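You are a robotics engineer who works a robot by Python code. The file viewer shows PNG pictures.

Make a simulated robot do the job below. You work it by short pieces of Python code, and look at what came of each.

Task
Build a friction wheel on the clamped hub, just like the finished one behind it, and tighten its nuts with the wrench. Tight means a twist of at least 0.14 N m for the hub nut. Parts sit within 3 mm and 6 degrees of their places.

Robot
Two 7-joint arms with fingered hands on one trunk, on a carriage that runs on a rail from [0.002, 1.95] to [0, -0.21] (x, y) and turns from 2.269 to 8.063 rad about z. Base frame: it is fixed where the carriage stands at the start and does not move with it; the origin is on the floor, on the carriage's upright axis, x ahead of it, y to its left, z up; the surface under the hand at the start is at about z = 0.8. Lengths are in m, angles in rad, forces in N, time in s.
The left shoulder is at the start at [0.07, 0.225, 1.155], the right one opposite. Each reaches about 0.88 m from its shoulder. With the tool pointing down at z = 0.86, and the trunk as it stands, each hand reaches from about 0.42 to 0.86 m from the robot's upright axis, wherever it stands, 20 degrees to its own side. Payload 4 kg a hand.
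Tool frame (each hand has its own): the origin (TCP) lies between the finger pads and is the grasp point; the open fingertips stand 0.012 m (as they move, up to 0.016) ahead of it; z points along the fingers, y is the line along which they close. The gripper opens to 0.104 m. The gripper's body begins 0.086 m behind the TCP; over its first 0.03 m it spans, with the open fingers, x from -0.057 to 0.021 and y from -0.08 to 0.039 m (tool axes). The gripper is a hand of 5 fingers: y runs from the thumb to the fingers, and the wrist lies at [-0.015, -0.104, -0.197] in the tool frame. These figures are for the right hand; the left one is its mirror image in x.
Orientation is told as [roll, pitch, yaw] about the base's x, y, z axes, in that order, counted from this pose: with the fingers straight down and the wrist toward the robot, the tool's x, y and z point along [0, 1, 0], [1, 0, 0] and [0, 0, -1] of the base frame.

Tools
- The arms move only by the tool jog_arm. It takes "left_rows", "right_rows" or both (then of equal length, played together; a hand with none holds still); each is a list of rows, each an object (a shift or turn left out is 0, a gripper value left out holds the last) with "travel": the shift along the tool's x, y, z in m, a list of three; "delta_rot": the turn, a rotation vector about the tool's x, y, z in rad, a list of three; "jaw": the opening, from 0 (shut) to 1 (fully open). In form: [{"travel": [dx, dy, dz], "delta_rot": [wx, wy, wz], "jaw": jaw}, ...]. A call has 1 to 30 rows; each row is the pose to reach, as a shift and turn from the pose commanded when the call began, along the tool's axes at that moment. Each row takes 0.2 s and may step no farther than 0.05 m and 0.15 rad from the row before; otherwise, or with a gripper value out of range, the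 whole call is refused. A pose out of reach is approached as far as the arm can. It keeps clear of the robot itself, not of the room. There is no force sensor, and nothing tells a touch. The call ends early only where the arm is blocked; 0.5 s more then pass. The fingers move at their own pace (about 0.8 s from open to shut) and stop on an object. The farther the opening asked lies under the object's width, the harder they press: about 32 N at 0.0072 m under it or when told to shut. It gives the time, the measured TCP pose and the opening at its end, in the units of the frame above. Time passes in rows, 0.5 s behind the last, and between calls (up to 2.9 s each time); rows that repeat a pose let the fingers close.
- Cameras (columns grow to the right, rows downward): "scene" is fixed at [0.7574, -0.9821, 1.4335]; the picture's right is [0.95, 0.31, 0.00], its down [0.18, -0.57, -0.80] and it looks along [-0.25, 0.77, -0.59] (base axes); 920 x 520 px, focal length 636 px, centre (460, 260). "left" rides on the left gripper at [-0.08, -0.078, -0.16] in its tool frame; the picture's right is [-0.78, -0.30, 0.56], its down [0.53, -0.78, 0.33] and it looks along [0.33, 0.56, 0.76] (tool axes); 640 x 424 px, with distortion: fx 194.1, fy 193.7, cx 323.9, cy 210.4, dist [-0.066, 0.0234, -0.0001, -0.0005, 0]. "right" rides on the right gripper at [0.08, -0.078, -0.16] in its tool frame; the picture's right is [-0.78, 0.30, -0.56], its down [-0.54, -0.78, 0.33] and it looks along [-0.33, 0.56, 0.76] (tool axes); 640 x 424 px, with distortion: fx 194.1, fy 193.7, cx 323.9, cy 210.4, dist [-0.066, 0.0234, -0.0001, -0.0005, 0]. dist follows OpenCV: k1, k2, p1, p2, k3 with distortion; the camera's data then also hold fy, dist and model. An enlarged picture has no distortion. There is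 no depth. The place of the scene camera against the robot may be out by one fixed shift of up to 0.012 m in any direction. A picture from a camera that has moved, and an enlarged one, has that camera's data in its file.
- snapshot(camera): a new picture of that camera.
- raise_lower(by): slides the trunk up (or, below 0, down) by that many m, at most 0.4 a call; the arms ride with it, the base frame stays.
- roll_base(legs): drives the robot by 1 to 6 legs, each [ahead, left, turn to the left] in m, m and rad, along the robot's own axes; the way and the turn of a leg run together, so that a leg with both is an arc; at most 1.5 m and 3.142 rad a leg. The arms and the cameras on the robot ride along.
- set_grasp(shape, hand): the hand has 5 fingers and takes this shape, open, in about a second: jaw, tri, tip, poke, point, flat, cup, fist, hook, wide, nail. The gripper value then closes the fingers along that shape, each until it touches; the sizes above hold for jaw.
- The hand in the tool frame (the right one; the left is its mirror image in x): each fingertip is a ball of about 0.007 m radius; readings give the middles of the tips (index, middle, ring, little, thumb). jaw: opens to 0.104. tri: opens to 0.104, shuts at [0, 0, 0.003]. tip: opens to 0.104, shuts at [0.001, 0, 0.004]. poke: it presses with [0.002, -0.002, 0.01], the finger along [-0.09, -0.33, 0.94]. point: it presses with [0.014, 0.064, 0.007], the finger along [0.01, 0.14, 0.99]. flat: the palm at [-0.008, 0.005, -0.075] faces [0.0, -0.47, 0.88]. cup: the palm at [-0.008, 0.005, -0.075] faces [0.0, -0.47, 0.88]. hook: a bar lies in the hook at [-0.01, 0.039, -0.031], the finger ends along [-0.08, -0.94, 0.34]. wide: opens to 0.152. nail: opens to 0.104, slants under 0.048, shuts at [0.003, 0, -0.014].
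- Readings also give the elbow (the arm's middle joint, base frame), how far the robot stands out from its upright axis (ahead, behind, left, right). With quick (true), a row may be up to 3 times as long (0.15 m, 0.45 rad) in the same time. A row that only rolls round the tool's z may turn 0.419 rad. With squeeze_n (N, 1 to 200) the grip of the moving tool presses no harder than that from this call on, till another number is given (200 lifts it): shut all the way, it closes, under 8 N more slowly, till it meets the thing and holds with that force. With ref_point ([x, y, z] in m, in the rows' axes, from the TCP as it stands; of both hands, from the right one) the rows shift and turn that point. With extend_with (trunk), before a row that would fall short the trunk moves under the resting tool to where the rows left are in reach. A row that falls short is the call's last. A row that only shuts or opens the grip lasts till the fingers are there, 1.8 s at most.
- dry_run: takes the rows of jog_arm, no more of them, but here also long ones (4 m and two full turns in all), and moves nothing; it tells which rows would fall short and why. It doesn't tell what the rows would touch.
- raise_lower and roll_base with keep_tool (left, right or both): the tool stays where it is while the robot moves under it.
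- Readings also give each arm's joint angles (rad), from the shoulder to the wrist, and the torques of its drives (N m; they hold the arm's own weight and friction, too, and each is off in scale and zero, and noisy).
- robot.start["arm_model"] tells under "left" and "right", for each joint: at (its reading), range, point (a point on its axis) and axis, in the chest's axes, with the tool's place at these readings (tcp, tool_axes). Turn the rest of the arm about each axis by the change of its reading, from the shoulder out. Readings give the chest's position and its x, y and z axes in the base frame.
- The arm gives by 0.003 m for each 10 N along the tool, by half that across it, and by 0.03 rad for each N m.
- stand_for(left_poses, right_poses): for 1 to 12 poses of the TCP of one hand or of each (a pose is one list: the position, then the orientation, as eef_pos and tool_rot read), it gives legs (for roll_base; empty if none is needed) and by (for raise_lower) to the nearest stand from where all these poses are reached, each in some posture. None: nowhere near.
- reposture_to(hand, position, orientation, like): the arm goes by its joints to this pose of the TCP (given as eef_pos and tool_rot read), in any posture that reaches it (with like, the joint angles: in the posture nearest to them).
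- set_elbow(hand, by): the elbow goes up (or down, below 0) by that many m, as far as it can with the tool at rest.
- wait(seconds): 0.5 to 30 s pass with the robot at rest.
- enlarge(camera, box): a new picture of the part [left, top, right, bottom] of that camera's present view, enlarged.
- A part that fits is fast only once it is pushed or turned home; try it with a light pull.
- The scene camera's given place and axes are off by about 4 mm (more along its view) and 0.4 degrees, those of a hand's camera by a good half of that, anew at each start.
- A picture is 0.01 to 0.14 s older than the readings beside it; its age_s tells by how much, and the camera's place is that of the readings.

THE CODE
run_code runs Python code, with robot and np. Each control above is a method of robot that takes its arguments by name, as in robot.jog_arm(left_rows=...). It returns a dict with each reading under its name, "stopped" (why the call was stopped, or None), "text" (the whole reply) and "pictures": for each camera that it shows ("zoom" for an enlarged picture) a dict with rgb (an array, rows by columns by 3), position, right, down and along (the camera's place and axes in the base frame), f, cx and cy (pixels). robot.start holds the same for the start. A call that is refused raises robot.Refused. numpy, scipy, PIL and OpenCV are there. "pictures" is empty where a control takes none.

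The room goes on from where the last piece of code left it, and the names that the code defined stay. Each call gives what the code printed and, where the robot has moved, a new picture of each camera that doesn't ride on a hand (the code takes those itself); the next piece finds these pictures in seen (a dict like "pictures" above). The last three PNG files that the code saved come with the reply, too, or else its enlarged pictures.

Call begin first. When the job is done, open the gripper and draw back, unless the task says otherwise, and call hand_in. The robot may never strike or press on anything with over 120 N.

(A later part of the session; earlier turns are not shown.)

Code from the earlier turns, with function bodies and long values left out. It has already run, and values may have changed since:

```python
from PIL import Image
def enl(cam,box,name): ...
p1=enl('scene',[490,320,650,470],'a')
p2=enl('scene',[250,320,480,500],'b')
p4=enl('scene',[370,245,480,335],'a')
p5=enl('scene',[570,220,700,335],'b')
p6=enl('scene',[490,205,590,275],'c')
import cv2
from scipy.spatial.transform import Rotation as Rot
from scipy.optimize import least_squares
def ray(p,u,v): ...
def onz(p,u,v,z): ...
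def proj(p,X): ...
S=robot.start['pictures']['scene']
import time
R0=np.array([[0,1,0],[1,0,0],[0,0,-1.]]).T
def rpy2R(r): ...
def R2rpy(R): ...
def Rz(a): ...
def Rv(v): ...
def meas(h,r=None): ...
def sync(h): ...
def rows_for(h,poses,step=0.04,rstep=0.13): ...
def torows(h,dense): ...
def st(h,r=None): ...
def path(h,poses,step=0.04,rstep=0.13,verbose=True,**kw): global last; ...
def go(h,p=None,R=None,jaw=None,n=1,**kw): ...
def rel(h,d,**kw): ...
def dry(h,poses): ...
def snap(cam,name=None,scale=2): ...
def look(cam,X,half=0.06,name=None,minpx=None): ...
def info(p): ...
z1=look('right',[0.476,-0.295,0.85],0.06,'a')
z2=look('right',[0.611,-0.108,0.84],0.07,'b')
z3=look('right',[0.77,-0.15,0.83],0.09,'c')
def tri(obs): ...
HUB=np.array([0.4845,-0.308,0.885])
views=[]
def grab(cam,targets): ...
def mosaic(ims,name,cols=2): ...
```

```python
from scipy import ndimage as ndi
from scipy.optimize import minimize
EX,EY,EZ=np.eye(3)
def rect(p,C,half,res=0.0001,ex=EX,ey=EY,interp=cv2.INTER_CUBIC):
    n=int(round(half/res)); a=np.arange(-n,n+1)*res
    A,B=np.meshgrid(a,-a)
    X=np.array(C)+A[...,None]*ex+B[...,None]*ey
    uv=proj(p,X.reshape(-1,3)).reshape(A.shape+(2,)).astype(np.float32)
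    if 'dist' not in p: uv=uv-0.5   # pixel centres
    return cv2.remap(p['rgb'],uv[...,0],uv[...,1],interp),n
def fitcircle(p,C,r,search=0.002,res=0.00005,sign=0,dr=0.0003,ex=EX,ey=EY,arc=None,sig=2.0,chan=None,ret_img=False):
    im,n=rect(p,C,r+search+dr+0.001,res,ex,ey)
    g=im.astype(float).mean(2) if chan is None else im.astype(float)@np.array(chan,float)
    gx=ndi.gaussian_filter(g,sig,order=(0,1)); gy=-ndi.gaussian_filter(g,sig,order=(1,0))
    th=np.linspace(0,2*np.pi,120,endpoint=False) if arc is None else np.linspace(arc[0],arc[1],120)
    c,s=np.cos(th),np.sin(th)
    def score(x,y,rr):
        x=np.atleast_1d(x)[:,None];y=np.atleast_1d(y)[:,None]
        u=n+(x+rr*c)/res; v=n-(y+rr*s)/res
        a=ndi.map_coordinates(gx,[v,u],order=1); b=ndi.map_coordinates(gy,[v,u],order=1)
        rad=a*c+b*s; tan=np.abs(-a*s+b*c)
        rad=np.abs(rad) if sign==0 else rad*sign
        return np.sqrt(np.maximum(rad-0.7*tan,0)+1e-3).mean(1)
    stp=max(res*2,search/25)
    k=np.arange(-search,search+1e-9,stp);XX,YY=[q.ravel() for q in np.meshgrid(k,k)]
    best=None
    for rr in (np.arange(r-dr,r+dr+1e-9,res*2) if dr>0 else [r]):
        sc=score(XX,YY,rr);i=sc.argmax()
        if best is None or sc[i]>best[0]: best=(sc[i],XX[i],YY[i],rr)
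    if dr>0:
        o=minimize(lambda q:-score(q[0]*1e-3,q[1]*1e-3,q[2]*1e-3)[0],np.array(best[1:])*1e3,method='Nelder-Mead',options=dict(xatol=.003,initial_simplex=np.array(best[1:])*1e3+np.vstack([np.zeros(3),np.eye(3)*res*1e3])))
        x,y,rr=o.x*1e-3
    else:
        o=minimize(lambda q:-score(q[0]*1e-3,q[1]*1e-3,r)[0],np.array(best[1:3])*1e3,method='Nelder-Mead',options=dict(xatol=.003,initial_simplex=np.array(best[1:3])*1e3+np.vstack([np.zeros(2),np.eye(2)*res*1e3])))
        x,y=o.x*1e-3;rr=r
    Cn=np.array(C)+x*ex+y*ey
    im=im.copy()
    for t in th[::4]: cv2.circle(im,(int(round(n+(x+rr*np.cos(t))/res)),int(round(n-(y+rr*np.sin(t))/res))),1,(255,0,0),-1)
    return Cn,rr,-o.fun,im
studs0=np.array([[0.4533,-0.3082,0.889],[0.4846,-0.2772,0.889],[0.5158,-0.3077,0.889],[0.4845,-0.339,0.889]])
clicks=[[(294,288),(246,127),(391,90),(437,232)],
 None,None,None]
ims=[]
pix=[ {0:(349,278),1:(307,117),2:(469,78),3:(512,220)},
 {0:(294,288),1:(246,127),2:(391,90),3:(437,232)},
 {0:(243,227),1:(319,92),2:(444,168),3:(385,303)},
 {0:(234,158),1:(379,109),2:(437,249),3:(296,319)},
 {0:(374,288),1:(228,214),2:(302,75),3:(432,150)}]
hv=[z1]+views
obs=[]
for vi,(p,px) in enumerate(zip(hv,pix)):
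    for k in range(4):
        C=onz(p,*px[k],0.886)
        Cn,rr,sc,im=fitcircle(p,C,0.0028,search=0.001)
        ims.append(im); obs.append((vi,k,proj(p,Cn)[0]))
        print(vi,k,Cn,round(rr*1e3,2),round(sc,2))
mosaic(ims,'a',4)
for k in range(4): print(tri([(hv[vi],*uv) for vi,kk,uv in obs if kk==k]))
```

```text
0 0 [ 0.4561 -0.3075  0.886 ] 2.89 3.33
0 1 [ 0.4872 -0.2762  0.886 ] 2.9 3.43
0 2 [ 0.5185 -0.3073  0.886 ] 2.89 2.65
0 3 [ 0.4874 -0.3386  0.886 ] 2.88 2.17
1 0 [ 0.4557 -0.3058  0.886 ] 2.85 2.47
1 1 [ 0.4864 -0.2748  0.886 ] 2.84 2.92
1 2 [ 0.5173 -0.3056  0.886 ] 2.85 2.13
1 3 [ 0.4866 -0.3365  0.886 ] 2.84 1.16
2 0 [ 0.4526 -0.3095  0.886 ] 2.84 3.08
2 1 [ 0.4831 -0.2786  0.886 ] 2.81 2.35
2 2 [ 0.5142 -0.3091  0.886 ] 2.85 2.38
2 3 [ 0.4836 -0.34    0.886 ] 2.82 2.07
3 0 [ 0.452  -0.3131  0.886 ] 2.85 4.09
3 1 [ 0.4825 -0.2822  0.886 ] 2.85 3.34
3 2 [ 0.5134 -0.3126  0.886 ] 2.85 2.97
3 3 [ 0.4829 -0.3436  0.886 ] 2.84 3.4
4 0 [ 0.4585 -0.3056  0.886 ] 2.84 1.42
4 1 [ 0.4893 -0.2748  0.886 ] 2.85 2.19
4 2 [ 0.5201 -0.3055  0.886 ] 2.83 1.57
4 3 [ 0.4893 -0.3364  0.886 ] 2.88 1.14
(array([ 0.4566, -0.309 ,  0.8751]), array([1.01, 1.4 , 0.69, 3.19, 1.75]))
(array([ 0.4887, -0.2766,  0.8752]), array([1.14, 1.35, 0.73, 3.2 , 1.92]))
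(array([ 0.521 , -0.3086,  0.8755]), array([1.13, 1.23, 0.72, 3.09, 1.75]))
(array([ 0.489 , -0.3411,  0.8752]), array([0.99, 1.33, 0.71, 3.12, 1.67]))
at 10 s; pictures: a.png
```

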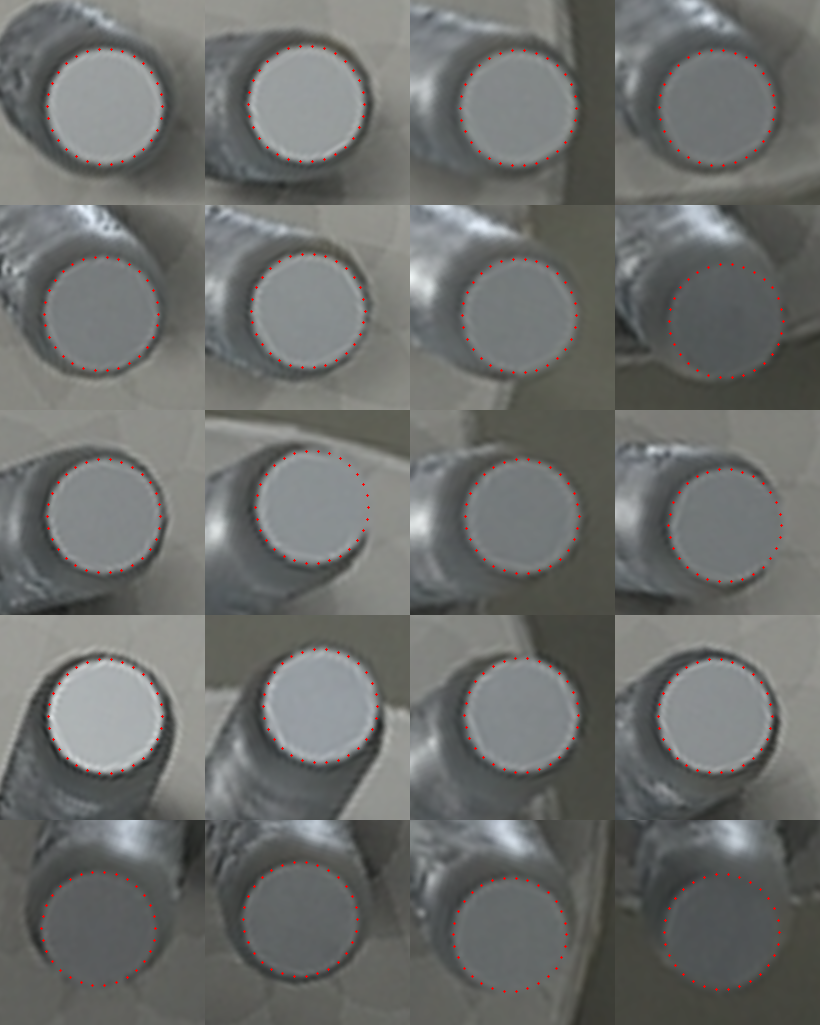

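```python
def Rc(p): return np.stack([p['right'],p['down'],p['along']],1)
for p in hv:
    t,R=p['hand']
    print(R.T@(p['position']-t)*1000, Rot.from_matrix(R.T@Rc(p)).as_rotvec(), p['age_s'])
for i in range(3):
    last=robot.wait(seconds=0.5); st('right')
    p=snap('right'); print(p['position'],p['along'],last['chest position'],last['robot x, y, heading'])
```

```text
[  80.9  -77.1 -159.7] [-0.6719  0.6707  2.5048] 0.106
[  80.5812  -77.8    -159.4615] [-0.6705  0.671   2.5068] 0.083
[  80.1618  -78.7179 -158.4589] [-0.6735  0.6713  2.5053] 0.083
[  80.4762  -78.3141 -158.5806] [-0.6742  0.6707  2.5049] 0.084
[  79.9762  -79.0252 -158.6211] [-0.674   0.6712  2.5094] 0.086
right t 10.9 p [ 0.4695 -0.3208  0.9505] rpy [ 0.     0.001 -0.798] open 0.1038 err mm [-0.5 -0.8  0.5] er [0.001 0.001 0.002] q [-0.665, 2.32, 0.433, 2.264, 1.159, -1.211, 2.147] 
[ 0.4716 -0.2085  1.1092] [ 0.1471 -0.6305 -0.7621] [0.0002, 0.0002, 1.1549] [0.0012, -0.0004, -0.001]
right t 11.4 p [ 0.4695 -0.3208  0.9506] rpy [ 0.     0.001 -0.798] open 0.1038 err mm [-0.5 -0.8  0.6] er [0.001 0.001 0.002] q [-0.665, 2.32, 0.433, 2.264, 1.159, -1.211, 2.145] 
[ 0.4716 -0.2084  1.1093] [ 0.1472 -0.6304 -0.7621] [0.0002, 0.0003, 1.1549] [0.0012, -0.0004, -0.001]
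right t 11.9 p [ 0.4695 -0.3207  0.9505] rpy [ 0.     0.001 -0.798] open 0.1038 err mm [-0.5 -0.7  0.5] er [0.001 0.001 0.002] q [-0.665, 2.32, 0.433, 2.264, 1.159, -1.211, 2.145] 
[ 0.4716 -0.2084  1.1092] [ 0.1472 -0.6304 -0.7622] [0.0002, 0.0003, 1.1549] [0.0012, -0.0004, -0.001]
at 12 s; pictures: scene
```

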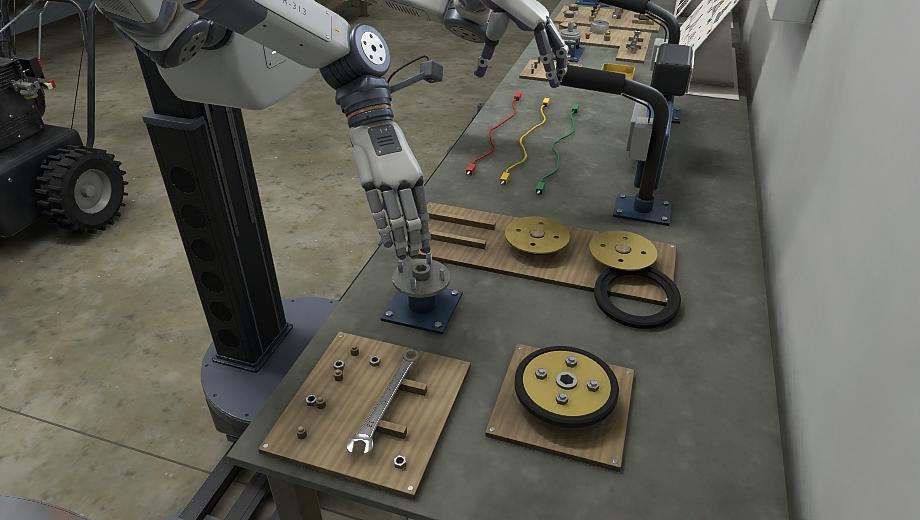

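```python
def orth(R):
    u,_,vt=np.linalg.svd(R);return u@vt
def corr(p,d):
    q=dict(p);R=orth(Rc(p))
    q['position']=np.array(p['position'])+R@d[:3]
    R2=R@Rv(d[3:]);q['right'],q['down'],q['along']=R2.T
    return q
def res1(x):
    d=x[:6];L=x[6:].reshape(-1,3);r=[]
    for vi,k,uv in obs:
        r+=list(proj(corr(hv[vi],d),L[k])[0]-uv)
    return np.r_[r,d[:3]/0.003*0.3,d[3:]/0.005*0.3]
o=least_squares(res1,np.r_[np.zeros(6),studs0.ravel()],x_scale=1e-3)
print(o.x[:6],o.x[6:].reshape(-1,3)); print(o.fun[:-6].reshape(5,-1))
```

```text
[ 0.0024  0.007   0.0067  0.0145 -0.0184 -0.0097] [[ 0.4564 -0.3115  0.8719]
 [ 0.4874 -0.2789  0.872 ]
 [ 0.5198 -0.3099  0.872 ]
 [ 0.489  -0.3424  0.8718]]
[[ 0.1467 -1.0697  0.3955  0.5223 -0.6742  0.813  -0.6662 -0.5757]
 [-0.4866  2.127  -0.7106  2.1654 -0.1499  1.8193  0.1071  1.8719]
 [-2.1421  0.7775 -1.0838  0.3091 -0.5595  0.8473 -1.3541  1.1979]
 [ 1.7998 -0.7458  2.2346 -0.73    2.0917 -0.5255  1.4461 -0.7326]
 [ 0.3133 -2.4542 -0.3206 -1.82   -0.3491 -1.5137  0.0453 -2.1685]]
at 12 s; pictures: none, as the robot has not moved
```

```python
SUR=[]   # list of stations: dict(cam, pics)
TG={'hub':([0.487,-0.31,0.86],0.06),'A':([0.612,-0.117,0.84],0.065),'B':([0.752,-0.115,0.84],0.065),'ring':([0.785,-0.195,0.815],0.08),
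    'fin':([0.716,-0.43,0.85],0.08),'nb1':([0.45,-0.46,0.815],0.07),'nb2':([0.44,-0.56,0.815],0.07),'nb3':([0.54,-0.46,0.815],0.07),'nb4':([0.54,-0.57,0.815],0.07)}
def station(cam,keys=None):
    p=snap(cam); pics={}
    for k,(X,h) in TG.items():
        if keys and k not in keys: continue
        d=(np.array(X)-p['position'])@p['along']
        if d<0.08: continue
        u,v=proj(p,np.array(X))[0]
        H,W=p['rgb'].shape[:2]
        if 25<u<W-25 and 25<v<H-25: pics[k]=look(cam,X,h)
    s=dict(cam=cam,pics=pics,full=p,hand=None if cam=='scene' else meas(cam));SUR.append(s);return s
station('right')
go('right',[0.50,-0.45,0.96],R0); station('right')
go('right',[0.52,-0.58,0.94],R0); station('right')
go('right',[0.55,-0.50,0.94],Rz(0.7)@R0); station('right')
go('right',[0.74,-0.47,0.97],Rz(0.0)@R0); station('right')
go('right',[0.76,-0.24,0.96],Rz(0.3)@R0); station('right')
go('right',[0.64,-0.2,0.96],Rz(0.6)@R0); station('right')
mosaic([s['full'] for s in SUR],'a',2)
print([list(s['pics']) for s in SUR])
```

```text
right t 13.8 p [ 0.4996 -0.4506  0.9599] rpy [0.002 0.003 0.001] open 0.1038 err mm [-0.4 -0.6 -0.1] er [0.002 0.003 0.001] q [-0.136, 1.937, -0.133, 1.946, 1.487, -0.604, 0.548] 
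right t 15.3 p [ 0.5176 -0.5793  0.9408] rpy [0.    0.003 0.001] open 0.1038 err mm [-2.4  0.7  0.8] er [-0.     0.003  0.001] q [-0.236, 1.735, 0.01, 1.52, 1.792, -0.712, -0.077] 
right t 16.9 p [ 0.5495 -0.4995  0.9404] rpy [-0.004 -0.004  0.698] open 0.1038 err mm [-0.5  0.5  0.4] er [-0.    -0.006 -0.002] q [-0.853, 1.897, 0.538, 1.349, 2.431, -0.869, -1.03] 
right t 18.8 p [ 0.7385 -0.4713  0.9692] rpy [-0.002 -0.002  0.003] open 0.1038 err mm [-1.5 -1.3 -0.8] er [-0.002 -0.002  0.003] q [-1.162, 2.501, 0.449, 0.81, 2.616, -0.628, -0.278] 
!! None 627, 1.002, 2.314, -0.581, -0.058]
right_joint torques: [18.63, 2.98, 6.09, -6.13, 0.33, 0.67, -0.06]
right_elbow: [0.3397, -0.4009, 1.256]
right hand out of reach, approached as far as the arm can: row 4 (row 4: joint 1, 2 at its end (1 is at the shoulder); short by 0.03 m and 0.035 rad)
right joints allow a turn about the tool's z of: [0.349, 0.0]
trunk travel left (down, up): [-0.65, 0.29]
robot x, y, heading: [0.0012, -0.0004, -0.001]
stands out: [0.828, 0.228, 2.17, 0.479]
chest position: [0.0001, 0.0005, 1.154]
chest axes: [[1.0, -0.0001, 0.0], [0.0001, 1.0, 0.0004], [0.0, -0.0004, 1.0]]
right t 20.0 p [ 0.7497 -0.3448  0.964 ] rpy [-0.005 -0.001  0.163] open 0.1038 err mm [ -10.3 -104.8    4. ] er [-0.005 -0.002 -0.137] q [-1.157, 2.564, 0.627, 1.002, 2.314, -0.581, -0.058] 
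right t 21.5 p [ 0.6398 -0.2004  0.9626] rpy [ 0.003 -0.001  0.601] open 0.1038 err mm [-0.2 -0.4  2.6] er [0.003 0.001 0.001] q [-0.958, 2.525, 0.609, 1.576, 2.192, -0.419, -0.079] 
[['hub', 'ring', 'fin', 'nb1', 'nb2', 'nb3', 'nb4'], ['hub', 'A', 'B', 'ring', 'fin', 'nb1', 'nb2', 'nb3', 'nb4'], ['fin', 'nb1', 'nb2', 'nb3', 'nb4'], ['hub', 'A', 'B', 'ring', 'fin', 'nb1', 'nb2', 'nb3', 'nb4'], ['ring', 'fin'], ['B', 'ring', 'fin'], ['A', 'B', 'ring', 'fin']]
at 22 s; pictures: scene, a.png
```

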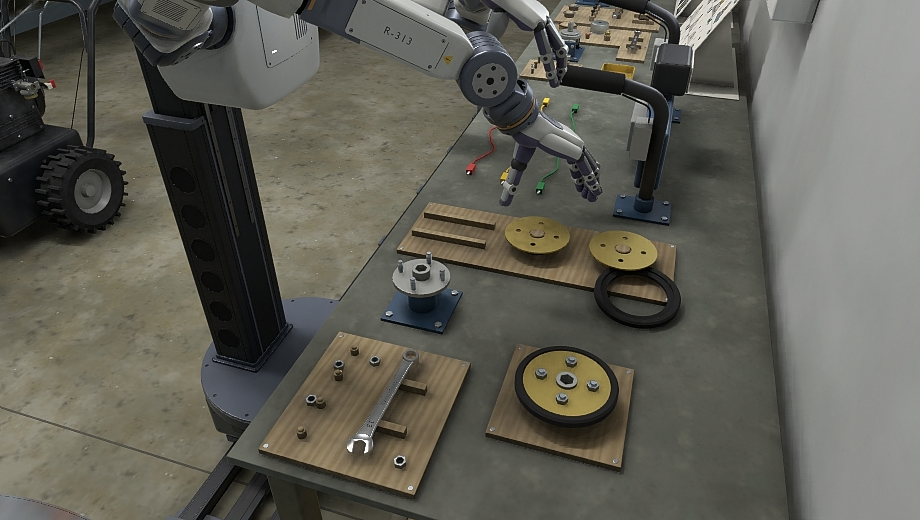

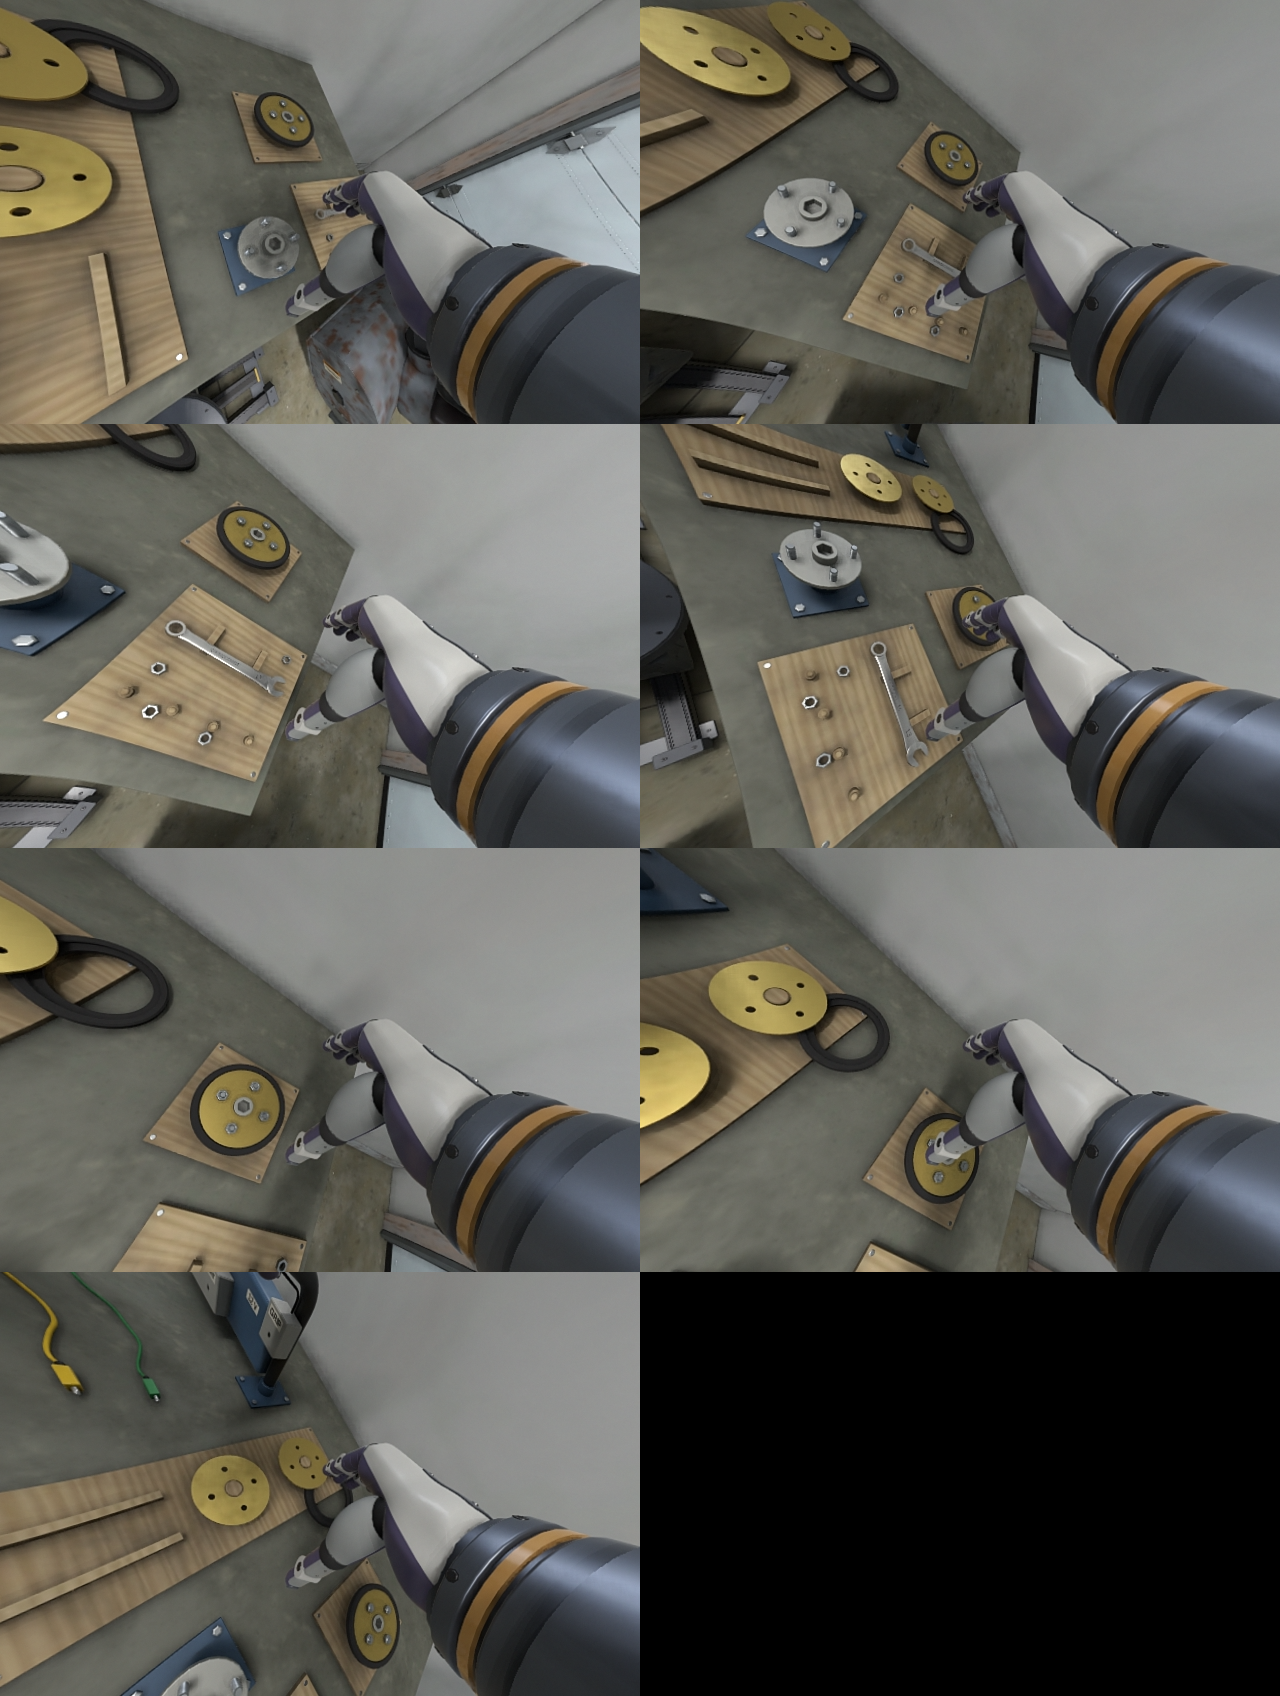

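```python
# initial landmarks from the scene camera, shifted so that it agrees with the hand camera at the hub
st_top=np.array([[0.4566,-0.309,0.876],[0.4887,-0.2766,0.876],[0.521,-0.3086,0.876],[0.489,-0.3411,0.876]])
sh=(st_top-np.array([onz(p4,*q,0.876) for q in [(318,93),(482,46),(560,143),(390,193)]])).mean(0);print(sh)
LM={}
for k in range(4): LM['stud%d'%k]=[st_top[k],0.00295]
for k,q in enumerate([(300,188),(469,138),(581,239),(408,292)]): LM['A%d'%k]=[onz(p6,*q,0.838)+sh,0.0045]
for k,q in enumerate([(315,115),(415,83),(498,148),(396,183)]): LM['B%d'%k]=[onz(p5,*q,0.838)+sh,0.0045]
for k,q in enumerate([(391,45),(748,129),(591,485),(174,363)]): LM['ns%d'%k]=[onz(p2,*q,0.811)+sh,0.0035]
for k,q in enumerate([(290,96),(663,180),(618,489),(191,378)]): LM['fs%d'%k]=[onz(p1,*q,0.811)+sh,0.0035]
for k,v in LM.items(): print(k,v)
mosaic([SUR[4]['pics']['fin'],SUR[6]['pics']['A'],SUR[5]['pics']['ring'],SUR[3]['pics']['nb1']],'a')
sc=station('scene'); print(list(sc['pics']))
lf=station('left'); print(list(lf['pics']))
```

```text
[ 0.0124 -0.0148  0.    ]
stud0 [array([ 0.4566, -0.309 ,  0.876 ]), 0.00295]
stud1 [array([ 0.4887, -0.2766,  0.876 ]), 0.00295]
stud2 [array([ 0.521 , -0.3086,  0.876 ]), 0.00295]
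stud3 [array([ 0.489 , -0.3411,  0.876 ]), 0.00295]
A0 [array([ 0.5908, -0.12  ,  0.838 ]), 0.0045]
A1 [array([ 0.6229, -0.088 ,  0.838 ]), 0.0045]
A2 [array([ 0.6552, -0.1207,  0.838 ]), 0.0045]
A3 [array([ 0.623 , -0.1526,  0.838 ]), 0.0045]
B0 [array([ 0.7319, -0.1209,  0.838 ]), 0.0045]
B1 [array([ 0.7639, -0.0893,  0.838 ]), 0.0045]
B2 [array([ 0.7962, -0.1215,  0.838 ]), 0.0045]
B3 [array([ 0.7642, -0.1537,  0.838 ]), 0.0045]
ns0 [array([ 0.4066, -0.4185,  0.811 ]), 0.0035]
ns1 [array([ 0.5904, -0.4189,  0.811 ]), 0.0035]
ns2 [array([ 0.5896, -0.6167,  0.811 ]), 0.0035]
ns3 [array([ 0.4068, -0.6162,  0.811 ]), 0.0035]
fs0 [array([ 0.655 , -0.3642,  0.811 ]), 0.0035]
fs1 [array([ 0.8018, -0.3649,  0.811 ]), 0.0035]
fs2 [array([ 0.802 , -0.5115,  0.811 ]), 0.0035]
fs3 [array([ 0.6546, -0.511 ,  0.811 ]), 0.0035]
['hub', 'A', 'B', 'ring', 'fin', 'nb1', 'nb2', 'nb3', 'nb4']
['hub', 'A', 'B', 'ring', 'fin']
at 22 s; pictures: a.png
```

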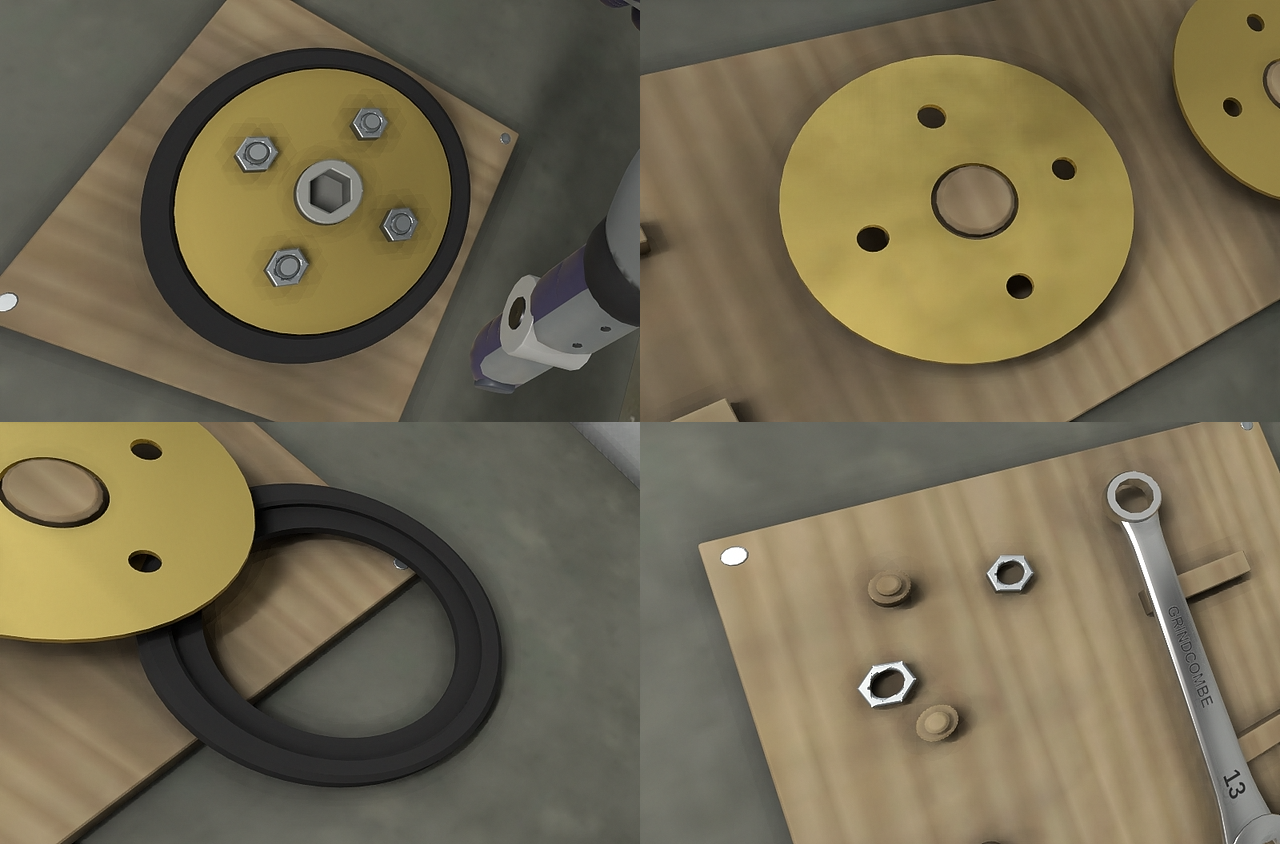

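```python
ST=[dict(cam='right',pics={'hub':p},full=p,hand=p['hand']) for p in hv[:4]]+SUR
ST[0]['pics'].update(A=z2,B=z3)
for s in ST: s['d']=np.zeros(6)
CAL={'right':np.zeros(6),'left':np.zeros(6),'scene':np.zeros(6)}
Rs=orth(Rc(S)); CAL['scene'][:3]=Rs.T@sh
def cp(s,p): return corr(p,CAL[s['cam']]+s['d'])
def detect(search,res):
    O=[];ims=[]
    for si,s in enumerate(ST):
        for k,(X,r) in LM.items():
            best=None
            for p in s['pics'].values():
                q=cp(s,p);H,W=p['rgb'].shape[:2]
                d=(X-q['position'])@q['along']
                if d<0.05: continue
                u,v=proj(q,X)[0];m=q['f']*(r+0.002)/d
                if m<u<W-m and m<v<H-m and (best is None or q['f']>best[1]['f']): best=(p,q)
            if best is None: continue
            p,q=best
            ch=[0.6,0.6,-1.0] if k[0] in'AB' else ([-1,0,1.3] if k[1]=='s' else None)
            sg=1 if k[0] in'AB' else (-1 if k[1]=='s' else 0)
            Cn,rr,sc_,im=fitcircle(q,X,r,search=search,res=res,dr=0.0003,chan=ch,sign=sg)
            O.append(dict(s=si,k=k,p=p,uv=proj(q,Cn)[0],sc=sc_,r=rr,im=cv2.resize(im,(110,110),interpolation=cv2.INTER_AREA),off=np.linalg.norm(Cn-X)))
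    return O
t0=time.time();O=detect(0.008,0.00012);print(time.time()-t0,len(O))
def lab(O):
    out=[]
    for o in O:
        im=o['im'].copy();cv2.putText(im,'%d %s %.1f'%(o['s'],o['k'],o['sc']),(1,10),0,0.35,(0,255,255),1);out.append(im)
    return out
mosaic(lab(O),'a',14)
```

```text
31.308367490768433 134
at 22 s; pictures: a.png
```

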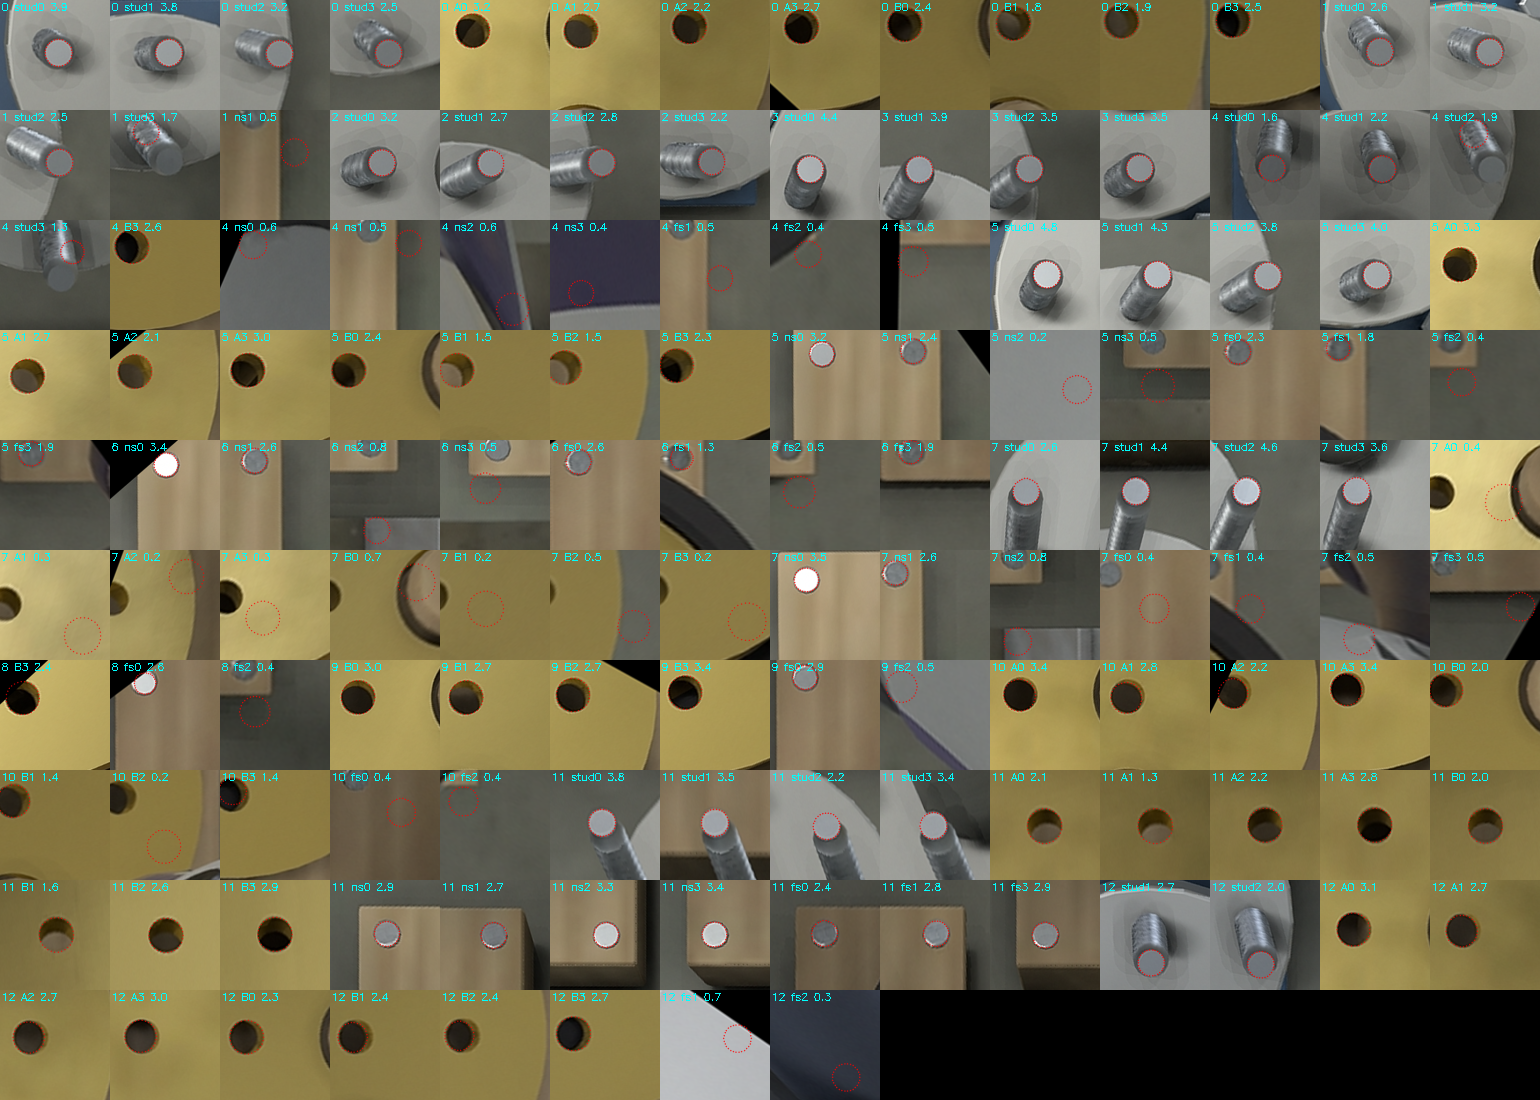

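```python
def BA(O,thr=1.7,sigpx=0.3):
    O=[o for o in O if o['sc']>thr]
    keys=sorted(set(o['k'] for o in O)); cams=['right','left','scene']
    x0=np.r_[np.concatenate([CAL[c] for c in cams]),np.concatenate([s['d'] for s in ST]),np.concatenate([LM[k][0] for k in keys])]
    nS=len(ST)
    pre=[(orth(Rc(o['p'])),np.array(o['p']['position']),o['p']['f'],o['p']['cx'],o['p']['cy']) for o in O]
    RR=np.array([a[0] for a in pre]);PP=np.array([a[1] for a in pre]);F=np.array([a[2] for a in pre]);CC=np.array([a[3:] for a in pre])
    UV=np.array([o['uv'] for o in O]);si=np.array([o['s'] for o in O]);ci=np.array([cams.index(ST[o['s']]['cam']) for o in O]);ki=np.array([keys.index(o['k']) for o in O])
    sp=np.array([[0.0005]*3+[0.0015]*3 if s['cam']!='scene' else [1e-5]*6 for s in ST])
    cpz=np.array([[0.0025]*3+[0.005]*3]*2+[[0.008]*3+[0.007]*3])
    def f(x):
        C=x[:18].reshape(3,6);D=x[18:18+6*nS].reshape(-1,6);L=x[18+6*nS:].reshape(-1,3)
        d=C[ci]+D[si]
        Xc=np.einsum('nji,nj->ni',RR,L[ki]-PP)-d[:,:3]
        Xc=Rot.from_rotvec(d[:,3:]).inv().apply(Xc)
        r=(CC+F[:,None]*Xc[:,:2]/Xc[:,2:]-UV)/sigpx
        r=r.ravel(); r=np.sign(r)*np.sqrt(4*np.log1p(r*r/4))
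        return np.r_[r,(C/cpz).ravel(),(D/sp).ravel()]
    o=least_squares(f,x0,x_scale=1e-3,max_nfev=200)
    x=o.x
    for i,c in enumerate(cams): CAL[c]=x[6*i:6*i+6]
    for i,s in enumerate(ST): s['d']=x[18+6*i:24+6*i]
    for i,k in enumerate(keys): LM[k][0]=x[18+6*nS:].reshape(-1,3)[i]
    e=np.array([np.linalg.norm(proj(cp(ST[q['s']],q['p']),LM[q['k']][0])[0]-q['uv']) for q in O])
    print('n',len(O),'median px',np.median(e),'>1.5:',[(q['s'],q['k'],round(v,1)) for q,v in zip(O,e) if v>1.5])
    return o
BA(O,sigpx=3);BA(O,sigpx=1);BA(O)
O=detect(0.002,0.00008)
o=BA(O,1.5,sigpx=1);o=BA(O,1.5)
cov=np.linalg.inv(o.jac.T@o.jac);print('sd',np.sqrt(np.diag(cov))[:18]*1000)
print(CAL)
for s in ST: print(s['cam'],s['d']*1000)
for k,v in LM.items(): print(k,v[0],np.round(np.median([q['r'] for q in O if q['k']==k and q['sc']>1.5])*1000,2))
```

```text
n 90 median px 0.5978714798493452 >1.5: [(4, 'stud2', np.float64(30.5)), (5, 'ns0', np.float64(1.6)), (6, 'ns0', np.float64(3.1)), (7, 'stud0', np.float64(2.0)), (7, 'stud1', np.float64(1.6))]
n 90 median px 0.2865493282550277 >1.5: [(4, 'stud2', np.float64(30.2))]
n 90 median px 0.12362217784387754 >1.5: [(4, 'stud2', np.float64(29.8))]
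n 100 median px 0.26046373042445253 >1.5: []
n 100 median px 0.13228348917655142 >1.5: []
sd [1.0275 0.6903 1.3615 1.2526 1.2184 1.2885 1.3202 1.1131 1.4445 2.1875 2.4154 2.2389 1.3017 1.8489 1.5874 1.3399 1.4391 1.2246]
{'right': array([ 0.0017,  0.0013, -0.0003, -0.0034,  0.0039,  0.0034]), 'left': array([-0.0004, -0.0002,  0.0009, -0.001 , -0.0032,  0.0033]), 'scene': array([ 0.0002,  0.0086, -0.0003, -0.002 ,  0.0053, -0.0025])}
right [-0.6331  0.1438  0.7695 -1.6272  0.3907 -0.4626]
right [ 0.2345  0.3541 -0.0529 -0.595   0.2755 -0.5589]
right [-0.3233  0.0911 -0.5449 -0.8595 -0.5724  1.6088]
right [ 0.2429  0.0882 -0.1877 -0.8886  0.6642  1.2147]
right [ 0.2251 -0.4458  0.048   1.7857  0.4352 -0.6084]
right [-0.8285  0.225   0.3452  1.6446 -1.8036 -0.3001]
right [ 0.1744  0.7402 -0.5924 -0.7278 -0.4219 -1.3234]
right [ 0.7669 -0.6268  0.8443 -1.7955  0.7282  2.6808]
right [ 0.  0.  0. -0. -0. -0.]
right [ 0.0432 -0.3088  0.0418  1.5007 -0.0211 -0.823 ]
right [ 0.1652 -0.21   -0.6835  1.2544  0.6738 -1.123 ]
scene [ 0.  0. -0. -0.  0. -0.]
left [-0.0162 -0.0083  0.0367 -0.0857 -0.291   0.2974]
stud0 [ 0.4562 -0.3112  0.878 ] 2.95
stud1 [ 0.4884 -0.2792  0.8779] 2.96
stud2 [ 0.5203 -0.3113  0.878 ] 2.96
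stud3 [ 0.4882 -0.3433  0.878 ] 2.95
A0 [ 0.5871 -0.1161  0.834 ] 4.3
A1 [ 0.6192 -0.0841  0.834 ] 4.3
A2 [ 0.6511 -0.1164  0.8341] 4.29
A3 [ 0.619  -0.1483  0.8342] 4.26
B0 [ 0.7273 -0.1165  0.8342] 4.31
B1 [ 0.7593 -0.0846  0.8341] 4.28
B2 [ 0.7914 -0.1168  0.8342] 4.3
B3 [ 0.7592 -0.1487  0.8343] 4.28
ns0 [ 0.4049 -0.4132  0.808 ] 2.86
ns1 [ 0.586  -0.4137  0.8082] 2.9
numpy/_core/fromnumeric.py:3860: RuntimeWarning: Mean of empty slice.
  return _methods._mean(a, axis=axis, dtype=dtype,
numpy/_core/_methods.py:144: RuntimeWarning: invalid value encountered in scalar divide
  ret = ret.dtype.type(ret / rcount)
ns2 [ 1.5703 -2.7379  4.2856] nan
ns3 [ 2.3593 -2.6866  4.1988] nan
fs0 [ 0.6503 -0.3587  0.808 ] 2.92
fs1 [ 0.7965 -0.3588  0.808 ] 3.03
fs2 [ 0.802  -0.5115  0.811 ] nan
fs3 [ 0.6498 -0.505   0.8084] 2.88
at 22 s; pictures: none, as the robot has not moved
```

```python
SCN=lambda p: corr(p,CAL['scene'])
for k,(p,q) in {'ns2':(p2,(591,485)),'ns3':(p2,(174,363)),'fs2':(p1,(618,489))}.items():
    LM[k][0]=onz(SCN(p),*q,0.808); print(k,LM[k][0])
for k in LM:
    if k[1]=='s': LM[k][1]=0.0029
    if k[0] in 'AB': LM[k][1]=0.0043
STUD=np.array([LM['stud%d'%k][0] for k in range(4)]);HUB=STUD.mean(0);print('hub',HUB)
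DA=np.mean([LM['A%d'%k][0] for k in range(4)],0);DB=np.mean([LM['B%d'%k][0] for k in range(4)],0);print(DA,DB)
def scanzr(pics,C,zs,rs,arc=None,chan=None):
    """score of a circle with known axis, over height and radius, in several pictures"""
    th=np.linspace(0,2*np.pi,180,endpoint=False) if arc is None else np.linspace(*arc,180)
    out=np.zeros((len(zs),len(rs)))
    for q in pics:
        g=ndi.gaussian_filter(q['rgb'].astype(float).mean(2) if chan is None else q['rgb'].astype(float)@np.array(chan),0.6)
        for i,z in enumerate(zs):
            def samp(dr):
                X=np.stack([C[0]+np.outer(rs+dr,np.cos(th)),C[1]+np.outer(rs+dr,np.sin(th)),np.full((len(rs),len(th)),z)],-1)
                uv=proj(q,X.reshape(-1,3))-0.5
                return ndi.map_coordinates(g,[uv[:,1],uv[:,0]],order=1).reshape(len(rs),-1)
            out[i]+=np.sqrt(np.abs(samp(0.00015)-samp(-0.00015))).mean(1)
    out/=len(pics)
    mx=(ndi.maximum_filter(out,5)==out)
    L=sorted([(out[i,j],zs[i],rs[j]) for i,j in zip(*np.nonzero(mx))],reverse=True)[:6]
    for s,z,r in L: print('  score %.2f z %.4f r %.2f'%(s,z,r*1000))
hp=[cp(ST[i],ST[i]['pics']['hub']) for i in (0,1,2,3,5,7,11)]
print('boss');scanzr(hp,HUB,np.arange(0.85,0.88,0.0002),np.arange(0.010,0.016,0.0001))
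print('flange');scanzr(hp,HUB,np.arange(0.845,0.87,0.0002),np.arange(0.04,0.05,0.0001))
ap=[cp(ST[i],ST[i]['pics']['A']) for i in (0,5,10,11,12)]
print('discA');scanzr(ap,DA,np.arange(0.828,0.838,0.0002),np.arange(0.05,0.06,0.0001))
print('discA hole');scanzr(ap,DA,np.arange(0.828,0.84,0.0002),np.arange(0.009,0.016,0.0001))
FIN=(LM['fs1'][0]+LM['fs3'][0])/2;print(FIN)
mosaic([ST[11]['pics']['fin'],ST[11]['pics']['ring']],'a',1)
```

```text
ns2 [ 0.5849 -0.6096  0.808 ]
ns3 [ 0.4041 -0.6092  0.808 ]
fs2 [ 0.796  -0.5049  0.808 ]
hub [ 0.4883 -0.3113  0.878 ]
[ 0.6191 -0.1162  0.8341] [ 0.7593 -0.1167  0.8342]
boss
  score 4.62 z 0.8726 r 12.70
  score 3.28 z 0.8590 r 13.00
  score 2.30 z 0.8544 r 11.50
  score 2.25 z 0.8666 r 10.80
  score 2.25 z 0.8526 r 11.00
  score 2.04 z 0.8692 r 13.30
flange
  score 4.90 z 0.8588 r 41.60
  score 2.28 z 0.8532 r 42.00
  score 1.80 z 0.8522 r 40.80
  score 1.78 z 0.8516 r 40.30
  score 1.66 z 0.8496 r 40.00
  score 1.45 z 0.8460 r 40.50
discA
  score 5.05 z 0.8342 r 53.40
  score 2.22 z 0.8320 r 53.60
  score 1.16 z 0.8380 r 56.90
  score 1.08 z 0.8380 r 58.70
  score 1.08 z 0.8294 r 57.60
  score 1.04 z 0.8302 r 58.10
discA hole
  score 5.85 z 0.8342 r 13.40
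  score 4.49 z 0.8350 r 11.90
  score 2.87 z 0.8360 r 12.80
  score 2.74 z 0.8368 r 10.40
  score 2.32 z 0.8326 r 11.40
  score 1.51 z 0.8312 r 9.30
[ 0.7231 -0.4319  0.8082]
at 22 s; pictures: a.png
```

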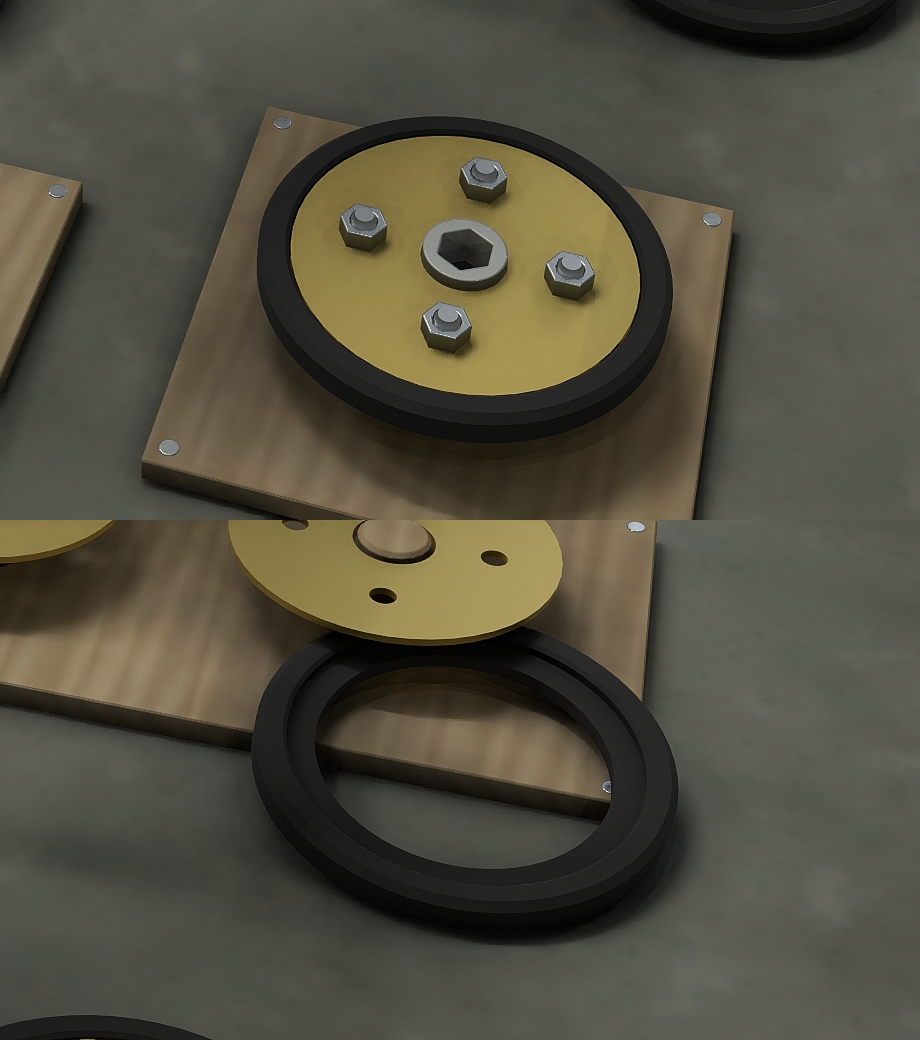

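```python
fp=[cp(ST[i],ST[i]['pics']['fin']) for i in (5,6,9,11)]
print('boss');scanzr(fp,FIN,np.arange(0.825,0.87,0.0002),np.arange(0.012,0.014,0.0001))
print('disc');scanzr(fp,FIN,np.arange(0.82,0.87,0.0002),np.arange(0.05,0.058,0.0001))
print('ring');scanzr(fp,FIN,np.arange(0.82,0.87,0.0002),np.arange(0.058,0.068,0.0001))
print('stud');scanzr(fp,FIN+[0.032,0,0],np.arange(0.83,0.87,0.0002),np.arange(0.0025,0.007,0.0001))
za=look('scene',[0.7231,-0.47,0.84],0.02,'a')
zb=look('scene',[0.785,-0.235,0.81],0.03,'b')
```

```text
boss
  score 3.44 z 0.8440 r 13.00
  score 2.28 z 0.8400 r 13.30
  score 2.23 z 0.8394 r 12.90
  score 1.79 z 0.8428 r 13.60
  score 1.70 z 0.8400 r 12.10
  score 1.37 z 0.8482 r 12.00
disc
  score 5.06 z 0.8402 r 53.40
  score 2.15 z 0.8422 r 55.00
  score 1.54 z 0.8450 r 57.30
  score 1.39 z 0.8464 r 55.60
  score 1.16 z 0.8488 r 56.40
  score 1.12 z 0.8474 r 53.60
ring
  score 2.95 z 0.8392 r 63.50
  score 1.96 z 0.8314 r 63.50
  score 1.62 z 0.8416 r 61.10
  score 1.61 z 0.8374 r 65.00
  score 1.37 z 0.8358 r 66.60
  score 1.32 z 0.8462 r 58.40
stud
  score 2.39 z 0.8464 r 6.80
  score 2.37 z 0.8466 r 4.50
  score 2.36 z 0.8490 r 3.00
  score 2.26 z 0.8430 r 3.20
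  score 2.22 z 0.8448 r 5.20
  score 2.09 z 0.8440 r 4.40
at 22 s; pictures: a.png, b.png
```

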